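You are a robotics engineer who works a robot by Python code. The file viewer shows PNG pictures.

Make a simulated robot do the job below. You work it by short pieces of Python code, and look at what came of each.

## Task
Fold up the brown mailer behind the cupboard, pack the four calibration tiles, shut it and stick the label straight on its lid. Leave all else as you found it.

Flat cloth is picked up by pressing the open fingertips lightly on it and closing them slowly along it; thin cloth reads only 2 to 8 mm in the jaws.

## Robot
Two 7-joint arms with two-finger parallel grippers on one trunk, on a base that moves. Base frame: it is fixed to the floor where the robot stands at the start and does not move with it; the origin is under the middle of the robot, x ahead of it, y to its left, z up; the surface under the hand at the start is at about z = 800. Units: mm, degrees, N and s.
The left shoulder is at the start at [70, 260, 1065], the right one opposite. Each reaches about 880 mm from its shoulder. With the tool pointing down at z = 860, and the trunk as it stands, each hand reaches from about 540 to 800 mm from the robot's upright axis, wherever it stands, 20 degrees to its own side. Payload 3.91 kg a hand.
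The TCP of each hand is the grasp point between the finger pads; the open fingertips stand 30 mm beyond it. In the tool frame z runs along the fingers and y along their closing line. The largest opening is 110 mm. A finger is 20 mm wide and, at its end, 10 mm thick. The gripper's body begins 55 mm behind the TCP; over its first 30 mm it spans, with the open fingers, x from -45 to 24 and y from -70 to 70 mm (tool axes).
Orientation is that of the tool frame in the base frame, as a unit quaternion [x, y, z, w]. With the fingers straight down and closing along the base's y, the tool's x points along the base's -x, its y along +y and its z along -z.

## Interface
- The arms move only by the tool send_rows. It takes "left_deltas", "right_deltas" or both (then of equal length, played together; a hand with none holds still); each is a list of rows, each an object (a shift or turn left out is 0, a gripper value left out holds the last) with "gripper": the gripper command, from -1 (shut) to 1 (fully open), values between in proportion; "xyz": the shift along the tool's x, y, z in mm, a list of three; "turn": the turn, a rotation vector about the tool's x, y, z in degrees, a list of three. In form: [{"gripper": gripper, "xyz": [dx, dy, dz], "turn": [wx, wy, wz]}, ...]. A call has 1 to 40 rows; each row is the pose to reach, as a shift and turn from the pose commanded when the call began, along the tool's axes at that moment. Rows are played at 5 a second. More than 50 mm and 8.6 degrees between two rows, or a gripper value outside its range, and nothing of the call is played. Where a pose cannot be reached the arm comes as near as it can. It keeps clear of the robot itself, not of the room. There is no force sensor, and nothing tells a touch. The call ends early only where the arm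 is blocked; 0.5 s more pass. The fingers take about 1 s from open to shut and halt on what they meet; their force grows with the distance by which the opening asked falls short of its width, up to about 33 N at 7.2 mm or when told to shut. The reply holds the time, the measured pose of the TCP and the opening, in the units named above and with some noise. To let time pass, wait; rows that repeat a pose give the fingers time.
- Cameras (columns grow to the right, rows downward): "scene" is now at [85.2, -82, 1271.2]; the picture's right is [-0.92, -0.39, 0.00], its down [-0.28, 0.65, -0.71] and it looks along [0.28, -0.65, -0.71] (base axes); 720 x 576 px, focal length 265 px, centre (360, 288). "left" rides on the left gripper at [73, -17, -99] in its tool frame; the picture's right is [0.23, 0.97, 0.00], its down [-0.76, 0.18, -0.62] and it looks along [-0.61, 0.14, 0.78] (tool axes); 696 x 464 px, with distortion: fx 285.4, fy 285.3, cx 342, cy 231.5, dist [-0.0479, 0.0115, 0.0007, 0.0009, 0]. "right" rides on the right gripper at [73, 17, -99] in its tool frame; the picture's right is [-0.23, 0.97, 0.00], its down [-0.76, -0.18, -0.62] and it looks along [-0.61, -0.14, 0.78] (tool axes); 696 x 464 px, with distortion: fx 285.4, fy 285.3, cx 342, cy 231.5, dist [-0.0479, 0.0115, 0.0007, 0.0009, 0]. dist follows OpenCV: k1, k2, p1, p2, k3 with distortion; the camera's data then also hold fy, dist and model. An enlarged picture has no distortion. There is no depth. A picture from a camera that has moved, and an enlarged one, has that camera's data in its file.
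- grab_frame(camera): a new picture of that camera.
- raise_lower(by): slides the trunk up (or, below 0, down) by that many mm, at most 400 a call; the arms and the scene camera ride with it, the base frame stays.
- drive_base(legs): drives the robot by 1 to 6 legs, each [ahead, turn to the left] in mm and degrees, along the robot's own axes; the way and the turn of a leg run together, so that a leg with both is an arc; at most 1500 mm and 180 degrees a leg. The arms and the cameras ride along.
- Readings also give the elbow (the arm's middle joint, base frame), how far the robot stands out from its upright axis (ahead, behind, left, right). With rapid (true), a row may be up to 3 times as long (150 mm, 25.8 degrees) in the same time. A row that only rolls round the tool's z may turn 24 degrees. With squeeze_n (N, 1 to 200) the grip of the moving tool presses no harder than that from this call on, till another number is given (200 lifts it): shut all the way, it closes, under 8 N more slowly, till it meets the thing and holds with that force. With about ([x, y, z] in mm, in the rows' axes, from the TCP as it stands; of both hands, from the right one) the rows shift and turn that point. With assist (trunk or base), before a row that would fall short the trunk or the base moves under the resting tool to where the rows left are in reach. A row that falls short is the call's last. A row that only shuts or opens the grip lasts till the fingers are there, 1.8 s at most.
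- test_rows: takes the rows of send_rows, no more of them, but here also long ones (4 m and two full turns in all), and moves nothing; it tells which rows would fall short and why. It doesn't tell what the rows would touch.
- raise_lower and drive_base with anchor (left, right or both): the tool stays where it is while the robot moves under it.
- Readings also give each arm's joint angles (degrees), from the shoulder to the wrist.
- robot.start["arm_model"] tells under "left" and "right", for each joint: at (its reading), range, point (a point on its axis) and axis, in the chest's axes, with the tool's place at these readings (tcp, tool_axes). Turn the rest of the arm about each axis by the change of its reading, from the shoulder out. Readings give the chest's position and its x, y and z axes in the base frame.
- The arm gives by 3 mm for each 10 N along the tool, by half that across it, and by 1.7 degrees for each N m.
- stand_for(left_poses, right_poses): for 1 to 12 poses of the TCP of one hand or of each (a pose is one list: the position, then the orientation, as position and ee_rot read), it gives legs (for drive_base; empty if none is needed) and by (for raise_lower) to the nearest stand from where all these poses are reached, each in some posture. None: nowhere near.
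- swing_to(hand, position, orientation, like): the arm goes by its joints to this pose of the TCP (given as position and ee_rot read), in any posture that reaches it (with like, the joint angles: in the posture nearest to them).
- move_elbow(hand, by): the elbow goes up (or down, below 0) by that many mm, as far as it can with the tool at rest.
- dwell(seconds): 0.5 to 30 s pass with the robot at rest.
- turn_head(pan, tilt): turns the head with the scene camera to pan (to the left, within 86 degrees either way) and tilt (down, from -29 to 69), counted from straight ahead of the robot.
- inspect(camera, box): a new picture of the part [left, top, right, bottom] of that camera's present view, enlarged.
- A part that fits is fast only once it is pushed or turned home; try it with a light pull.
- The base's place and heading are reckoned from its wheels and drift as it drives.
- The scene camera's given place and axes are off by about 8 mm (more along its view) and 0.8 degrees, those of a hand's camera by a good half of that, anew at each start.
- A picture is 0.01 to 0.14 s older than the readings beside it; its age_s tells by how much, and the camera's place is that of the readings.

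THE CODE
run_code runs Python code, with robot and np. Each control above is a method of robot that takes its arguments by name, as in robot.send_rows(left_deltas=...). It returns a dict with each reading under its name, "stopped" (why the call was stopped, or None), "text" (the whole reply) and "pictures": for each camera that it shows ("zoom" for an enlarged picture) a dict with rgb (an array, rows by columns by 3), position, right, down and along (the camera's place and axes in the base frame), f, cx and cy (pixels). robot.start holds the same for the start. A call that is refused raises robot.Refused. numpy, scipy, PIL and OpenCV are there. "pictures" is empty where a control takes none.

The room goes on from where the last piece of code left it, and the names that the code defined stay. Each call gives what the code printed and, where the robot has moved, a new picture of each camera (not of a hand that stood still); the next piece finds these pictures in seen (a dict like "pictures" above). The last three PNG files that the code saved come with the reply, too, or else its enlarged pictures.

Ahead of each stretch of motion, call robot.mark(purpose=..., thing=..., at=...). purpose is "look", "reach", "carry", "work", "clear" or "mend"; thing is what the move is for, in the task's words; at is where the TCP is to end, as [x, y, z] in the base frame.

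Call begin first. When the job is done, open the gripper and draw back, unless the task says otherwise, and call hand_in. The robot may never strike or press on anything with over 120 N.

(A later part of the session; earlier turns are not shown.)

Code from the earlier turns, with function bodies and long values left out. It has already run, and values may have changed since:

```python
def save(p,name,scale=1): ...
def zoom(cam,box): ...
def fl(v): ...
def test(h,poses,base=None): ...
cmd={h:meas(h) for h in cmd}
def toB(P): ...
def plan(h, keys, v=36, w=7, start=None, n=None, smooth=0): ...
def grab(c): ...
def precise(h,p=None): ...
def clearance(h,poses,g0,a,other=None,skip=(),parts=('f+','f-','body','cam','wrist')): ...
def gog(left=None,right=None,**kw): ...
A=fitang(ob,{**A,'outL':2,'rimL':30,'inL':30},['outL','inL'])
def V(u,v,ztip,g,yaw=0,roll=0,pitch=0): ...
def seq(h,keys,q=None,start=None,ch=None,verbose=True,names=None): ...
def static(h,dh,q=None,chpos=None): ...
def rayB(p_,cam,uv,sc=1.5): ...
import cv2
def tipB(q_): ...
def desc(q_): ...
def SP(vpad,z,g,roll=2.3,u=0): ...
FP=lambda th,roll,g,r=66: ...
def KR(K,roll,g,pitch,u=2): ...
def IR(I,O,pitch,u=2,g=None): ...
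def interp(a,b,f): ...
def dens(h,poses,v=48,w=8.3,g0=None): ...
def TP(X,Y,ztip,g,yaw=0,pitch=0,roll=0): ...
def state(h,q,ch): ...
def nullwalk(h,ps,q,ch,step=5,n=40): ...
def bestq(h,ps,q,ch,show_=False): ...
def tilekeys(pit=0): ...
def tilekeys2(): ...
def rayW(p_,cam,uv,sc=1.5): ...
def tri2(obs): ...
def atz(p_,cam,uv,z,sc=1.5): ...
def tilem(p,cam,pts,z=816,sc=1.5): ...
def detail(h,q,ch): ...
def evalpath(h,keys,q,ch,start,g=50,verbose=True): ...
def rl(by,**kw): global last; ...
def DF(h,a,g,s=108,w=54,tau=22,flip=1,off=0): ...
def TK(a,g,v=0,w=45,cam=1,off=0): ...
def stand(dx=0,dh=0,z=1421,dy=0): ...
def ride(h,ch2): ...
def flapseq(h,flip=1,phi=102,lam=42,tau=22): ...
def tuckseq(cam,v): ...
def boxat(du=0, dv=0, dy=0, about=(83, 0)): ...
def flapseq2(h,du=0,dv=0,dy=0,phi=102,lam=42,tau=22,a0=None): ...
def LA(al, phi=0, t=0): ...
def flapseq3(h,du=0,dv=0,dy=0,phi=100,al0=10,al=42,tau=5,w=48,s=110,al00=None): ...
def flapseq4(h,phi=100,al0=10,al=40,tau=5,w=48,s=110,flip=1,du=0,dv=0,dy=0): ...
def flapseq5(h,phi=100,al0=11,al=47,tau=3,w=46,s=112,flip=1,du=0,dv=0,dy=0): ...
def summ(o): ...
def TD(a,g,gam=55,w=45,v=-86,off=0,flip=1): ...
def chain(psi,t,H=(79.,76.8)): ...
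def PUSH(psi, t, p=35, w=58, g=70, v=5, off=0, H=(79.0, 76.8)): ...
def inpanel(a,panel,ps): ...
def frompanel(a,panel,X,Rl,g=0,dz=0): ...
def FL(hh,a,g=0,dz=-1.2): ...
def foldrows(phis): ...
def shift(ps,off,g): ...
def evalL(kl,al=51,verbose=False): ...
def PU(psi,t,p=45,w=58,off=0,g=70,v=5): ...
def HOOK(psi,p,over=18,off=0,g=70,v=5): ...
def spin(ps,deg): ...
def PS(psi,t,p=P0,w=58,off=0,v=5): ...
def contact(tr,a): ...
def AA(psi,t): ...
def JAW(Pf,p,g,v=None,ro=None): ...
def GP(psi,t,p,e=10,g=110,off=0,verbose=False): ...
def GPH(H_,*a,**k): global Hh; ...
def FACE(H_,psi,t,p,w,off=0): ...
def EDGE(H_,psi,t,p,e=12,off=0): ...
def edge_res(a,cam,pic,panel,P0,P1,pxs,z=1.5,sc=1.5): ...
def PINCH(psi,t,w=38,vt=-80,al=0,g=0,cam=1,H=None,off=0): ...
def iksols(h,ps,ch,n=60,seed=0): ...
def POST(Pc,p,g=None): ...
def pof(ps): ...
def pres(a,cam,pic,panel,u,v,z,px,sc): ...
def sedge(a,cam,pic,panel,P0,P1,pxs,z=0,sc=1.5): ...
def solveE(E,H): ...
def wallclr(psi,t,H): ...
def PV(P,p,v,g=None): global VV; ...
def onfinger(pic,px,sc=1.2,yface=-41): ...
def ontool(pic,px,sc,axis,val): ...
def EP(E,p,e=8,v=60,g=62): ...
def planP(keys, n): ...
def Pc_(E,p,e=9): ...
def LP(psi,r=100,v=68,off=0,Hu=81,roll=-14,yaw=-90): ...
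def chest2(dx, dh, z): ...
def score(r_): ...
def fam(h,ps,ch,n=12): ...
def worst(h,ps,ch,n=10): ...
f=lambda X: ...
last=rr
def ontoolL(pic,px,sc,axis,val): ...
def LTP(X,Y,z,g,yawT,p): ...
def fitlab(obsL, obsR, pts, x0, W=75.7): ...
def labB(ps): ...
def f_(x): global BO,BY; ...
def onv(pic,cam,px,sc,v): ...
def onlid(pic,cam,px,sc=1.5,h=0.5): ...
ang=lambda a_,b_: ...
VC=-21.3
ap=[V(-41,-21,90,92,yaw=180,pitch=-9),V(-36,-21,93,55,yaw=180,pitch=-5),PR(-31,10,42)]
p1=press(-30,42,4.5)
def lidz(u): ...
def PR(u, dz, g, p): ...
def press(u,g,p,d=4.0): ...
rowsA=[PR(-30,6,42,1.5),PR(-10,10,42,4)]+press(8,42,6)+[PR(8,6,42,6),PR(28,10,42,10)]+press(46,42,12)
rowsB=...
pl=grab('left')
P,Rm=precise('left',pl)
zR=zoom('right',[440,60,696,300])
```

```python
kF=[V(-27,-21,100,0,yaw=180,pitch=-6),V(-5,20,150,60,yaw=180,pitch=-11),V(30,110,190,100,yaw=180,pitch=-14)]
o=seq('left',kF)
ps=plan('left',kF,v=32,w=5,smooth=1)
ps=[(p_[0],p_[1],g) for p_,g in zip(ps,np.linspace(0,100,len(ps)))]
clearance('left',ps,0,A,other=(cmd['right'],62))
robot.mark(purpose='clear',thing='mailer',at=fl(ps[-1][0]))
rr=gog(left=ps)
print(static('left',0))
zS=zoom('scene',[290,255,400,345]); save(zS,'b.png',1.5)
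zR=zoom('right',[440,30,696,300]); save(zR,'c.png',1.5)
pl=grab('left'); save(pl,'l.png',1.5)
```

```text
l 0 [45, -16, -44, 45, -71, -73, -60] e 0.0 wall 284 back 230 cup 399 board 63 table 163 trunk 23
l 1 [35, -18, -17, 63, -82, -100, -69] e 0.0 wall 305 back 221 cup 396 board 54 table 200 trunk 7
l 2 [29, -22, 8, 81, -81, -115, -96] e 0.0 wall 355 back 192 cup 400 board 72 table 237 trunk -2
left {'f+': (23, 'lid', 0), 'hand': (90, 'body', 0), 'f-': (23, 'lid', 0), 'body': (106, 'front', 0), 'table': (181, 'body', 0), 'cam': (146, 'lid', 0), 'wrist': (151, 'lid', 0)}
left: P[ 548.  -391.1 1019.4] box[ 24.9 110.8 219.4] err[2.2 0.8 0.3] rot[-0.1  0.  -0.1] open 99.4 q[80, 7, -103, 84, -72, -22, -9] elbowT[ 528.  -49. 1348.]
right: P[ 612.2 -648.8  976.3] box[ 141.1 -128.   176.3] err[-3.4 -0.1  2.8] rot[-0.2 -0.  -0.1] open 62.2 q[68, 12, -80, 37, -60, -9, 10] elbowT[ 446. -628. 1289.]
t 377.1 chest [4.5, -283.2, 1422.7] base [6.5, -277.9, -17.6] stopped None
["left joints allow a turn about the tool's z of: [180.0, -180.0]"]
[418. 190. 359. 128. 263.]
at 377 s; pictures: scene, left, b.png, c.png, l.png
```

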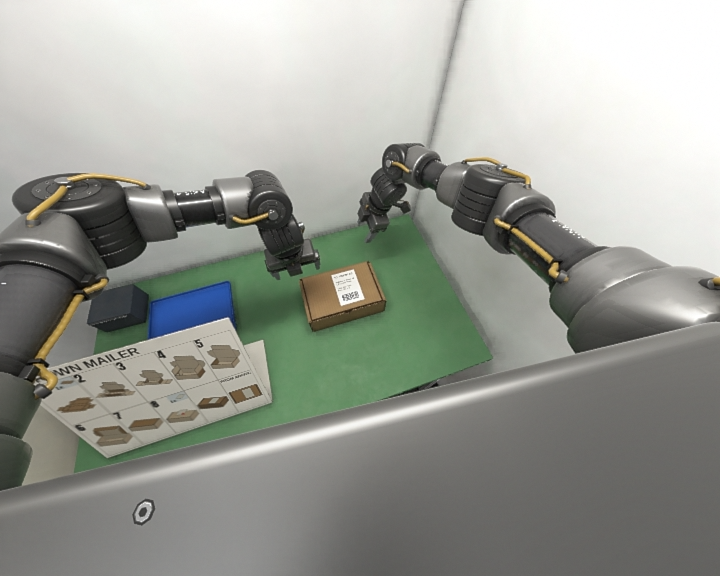

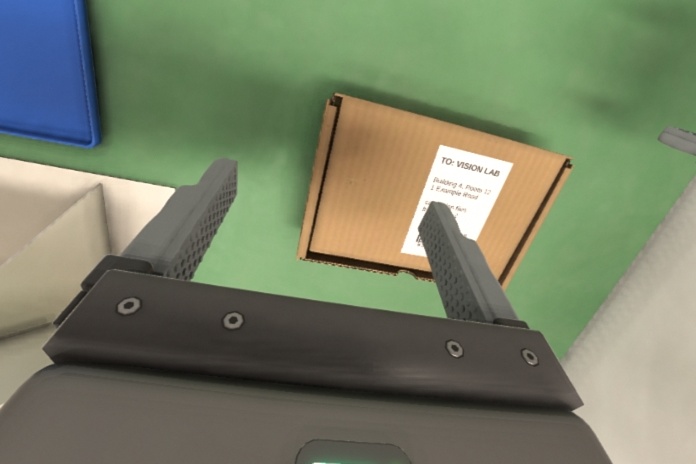

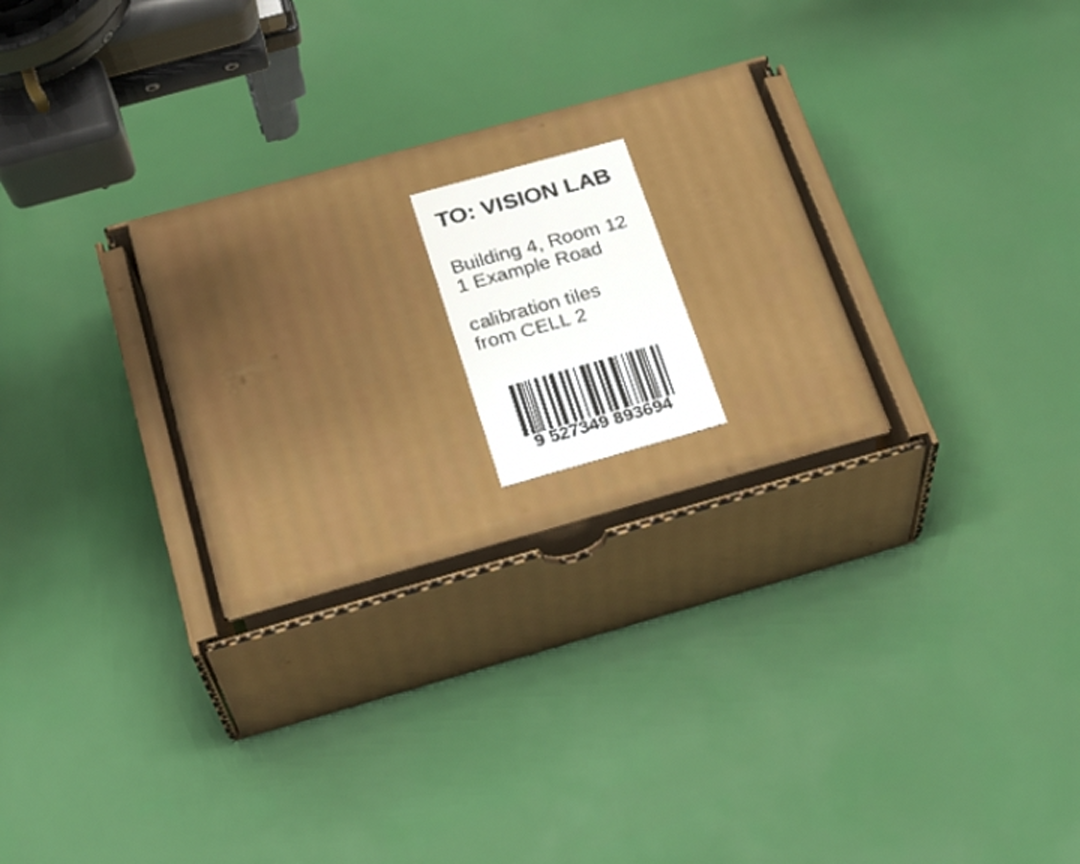

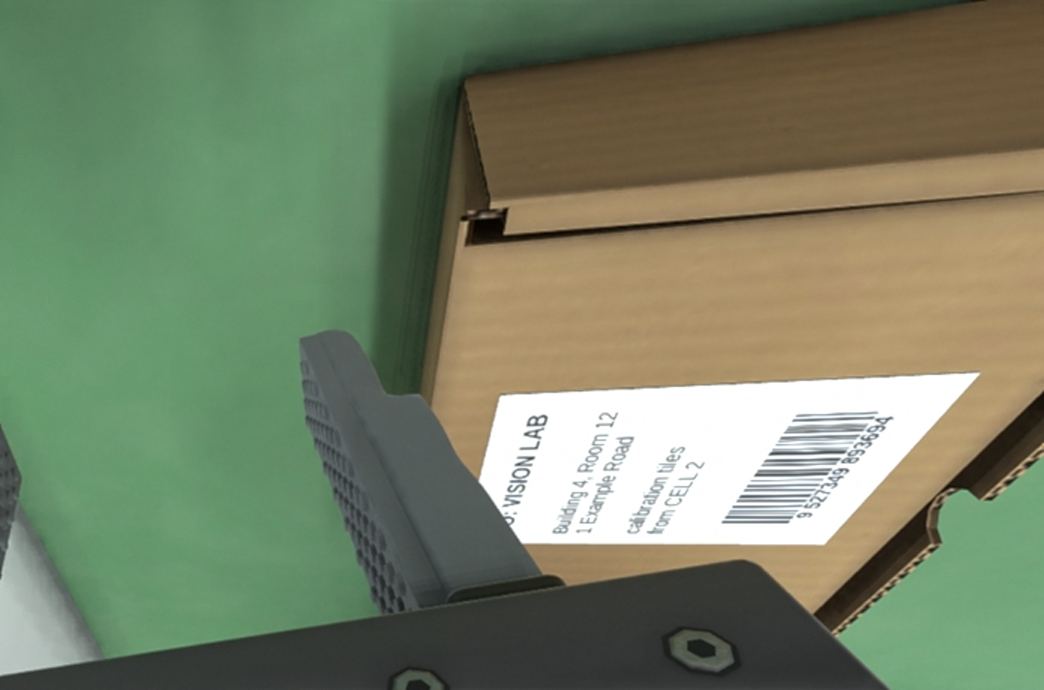

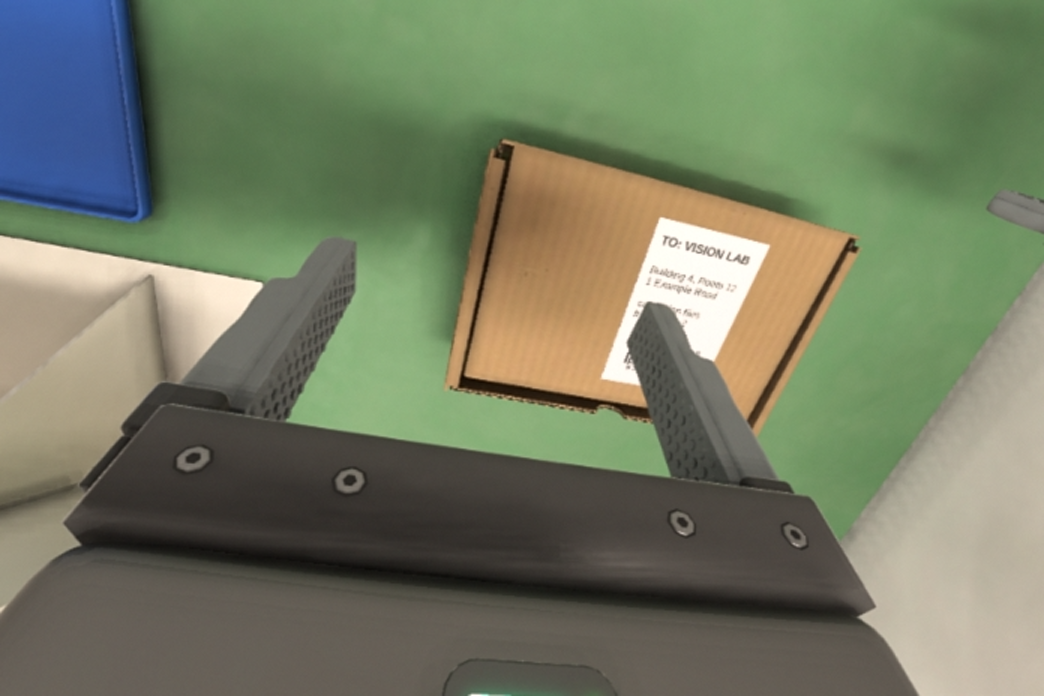

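```python
Hh_=cv2.getPerspectiveTransform(np.float32([(128,224),(749,64),(891,430),(227,620)]),np.float32([(75,110.5),(75,-110.5),(-75,-110.5),(-75,110.5)]))
Lc=cv2.perspectiveTransform(np.float32([[(410,194),(624,139),(727,423),(502,487)]]),Hh_)[0]
print(Lc.round(1),'centre',Lc.mean(0).round(1),'skew',ang(Lc[3],Lc[0]),ang(Lc[2],Lc[1]),ang(Lc[1],Lc[0])-90,ang(Lc[2],Lc[3])-90)
for nm,obs in dict(label_RR=[(zS,'scene',(624,139),1.5),(zR,'right',(499,395),1.5)],label_FR=[(zS,'scene',(727,423),1.5),(zR,'right',(979,373),1.5)],label_FL=[(zS,'scene',(502,487),1.5),(zR,'right',(826,544),1.5)]).items():
    X,e=tri2(obs); print(nm,toB(X).round(1),round(e,1))
zz=zoom('scene',[60,260,300,470]); save(zz,'a.png',1.4)
print(last['left_opening'],last['right_opening'])
```

```text
[[ 58.4  16.8]
 [ 58.1 -59.4]
 [-56.5 -60. ]
 [-56.7  16.3]] centre [  0.8 -21.6] skew 0.23 0.28 -0.21999999999999886 0.12000000000000455
label_RR [ 62.  -59.2  78.1] 0.6
label_FR [-52.2 -58.2  74.8] 0.3
label_FL [-52.   17.4  75.2] 0.0
99.4 62.2
at 377 s; pictures: a.png
```

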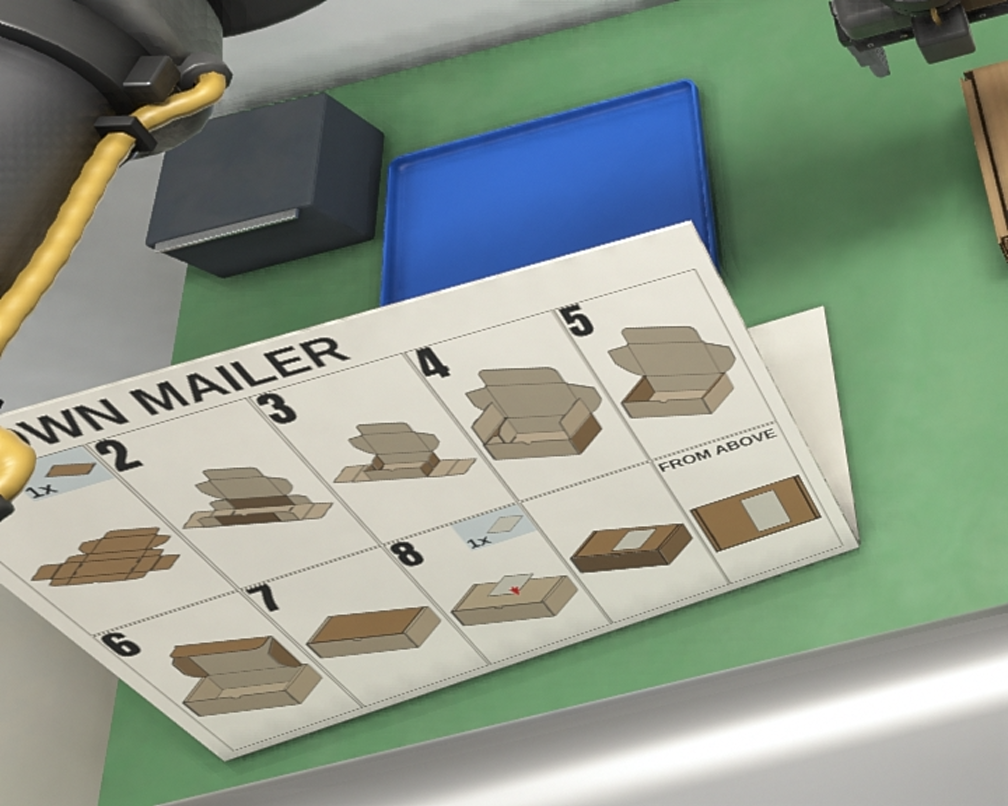

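Request:
hand_in()

```text
Handed in.
```

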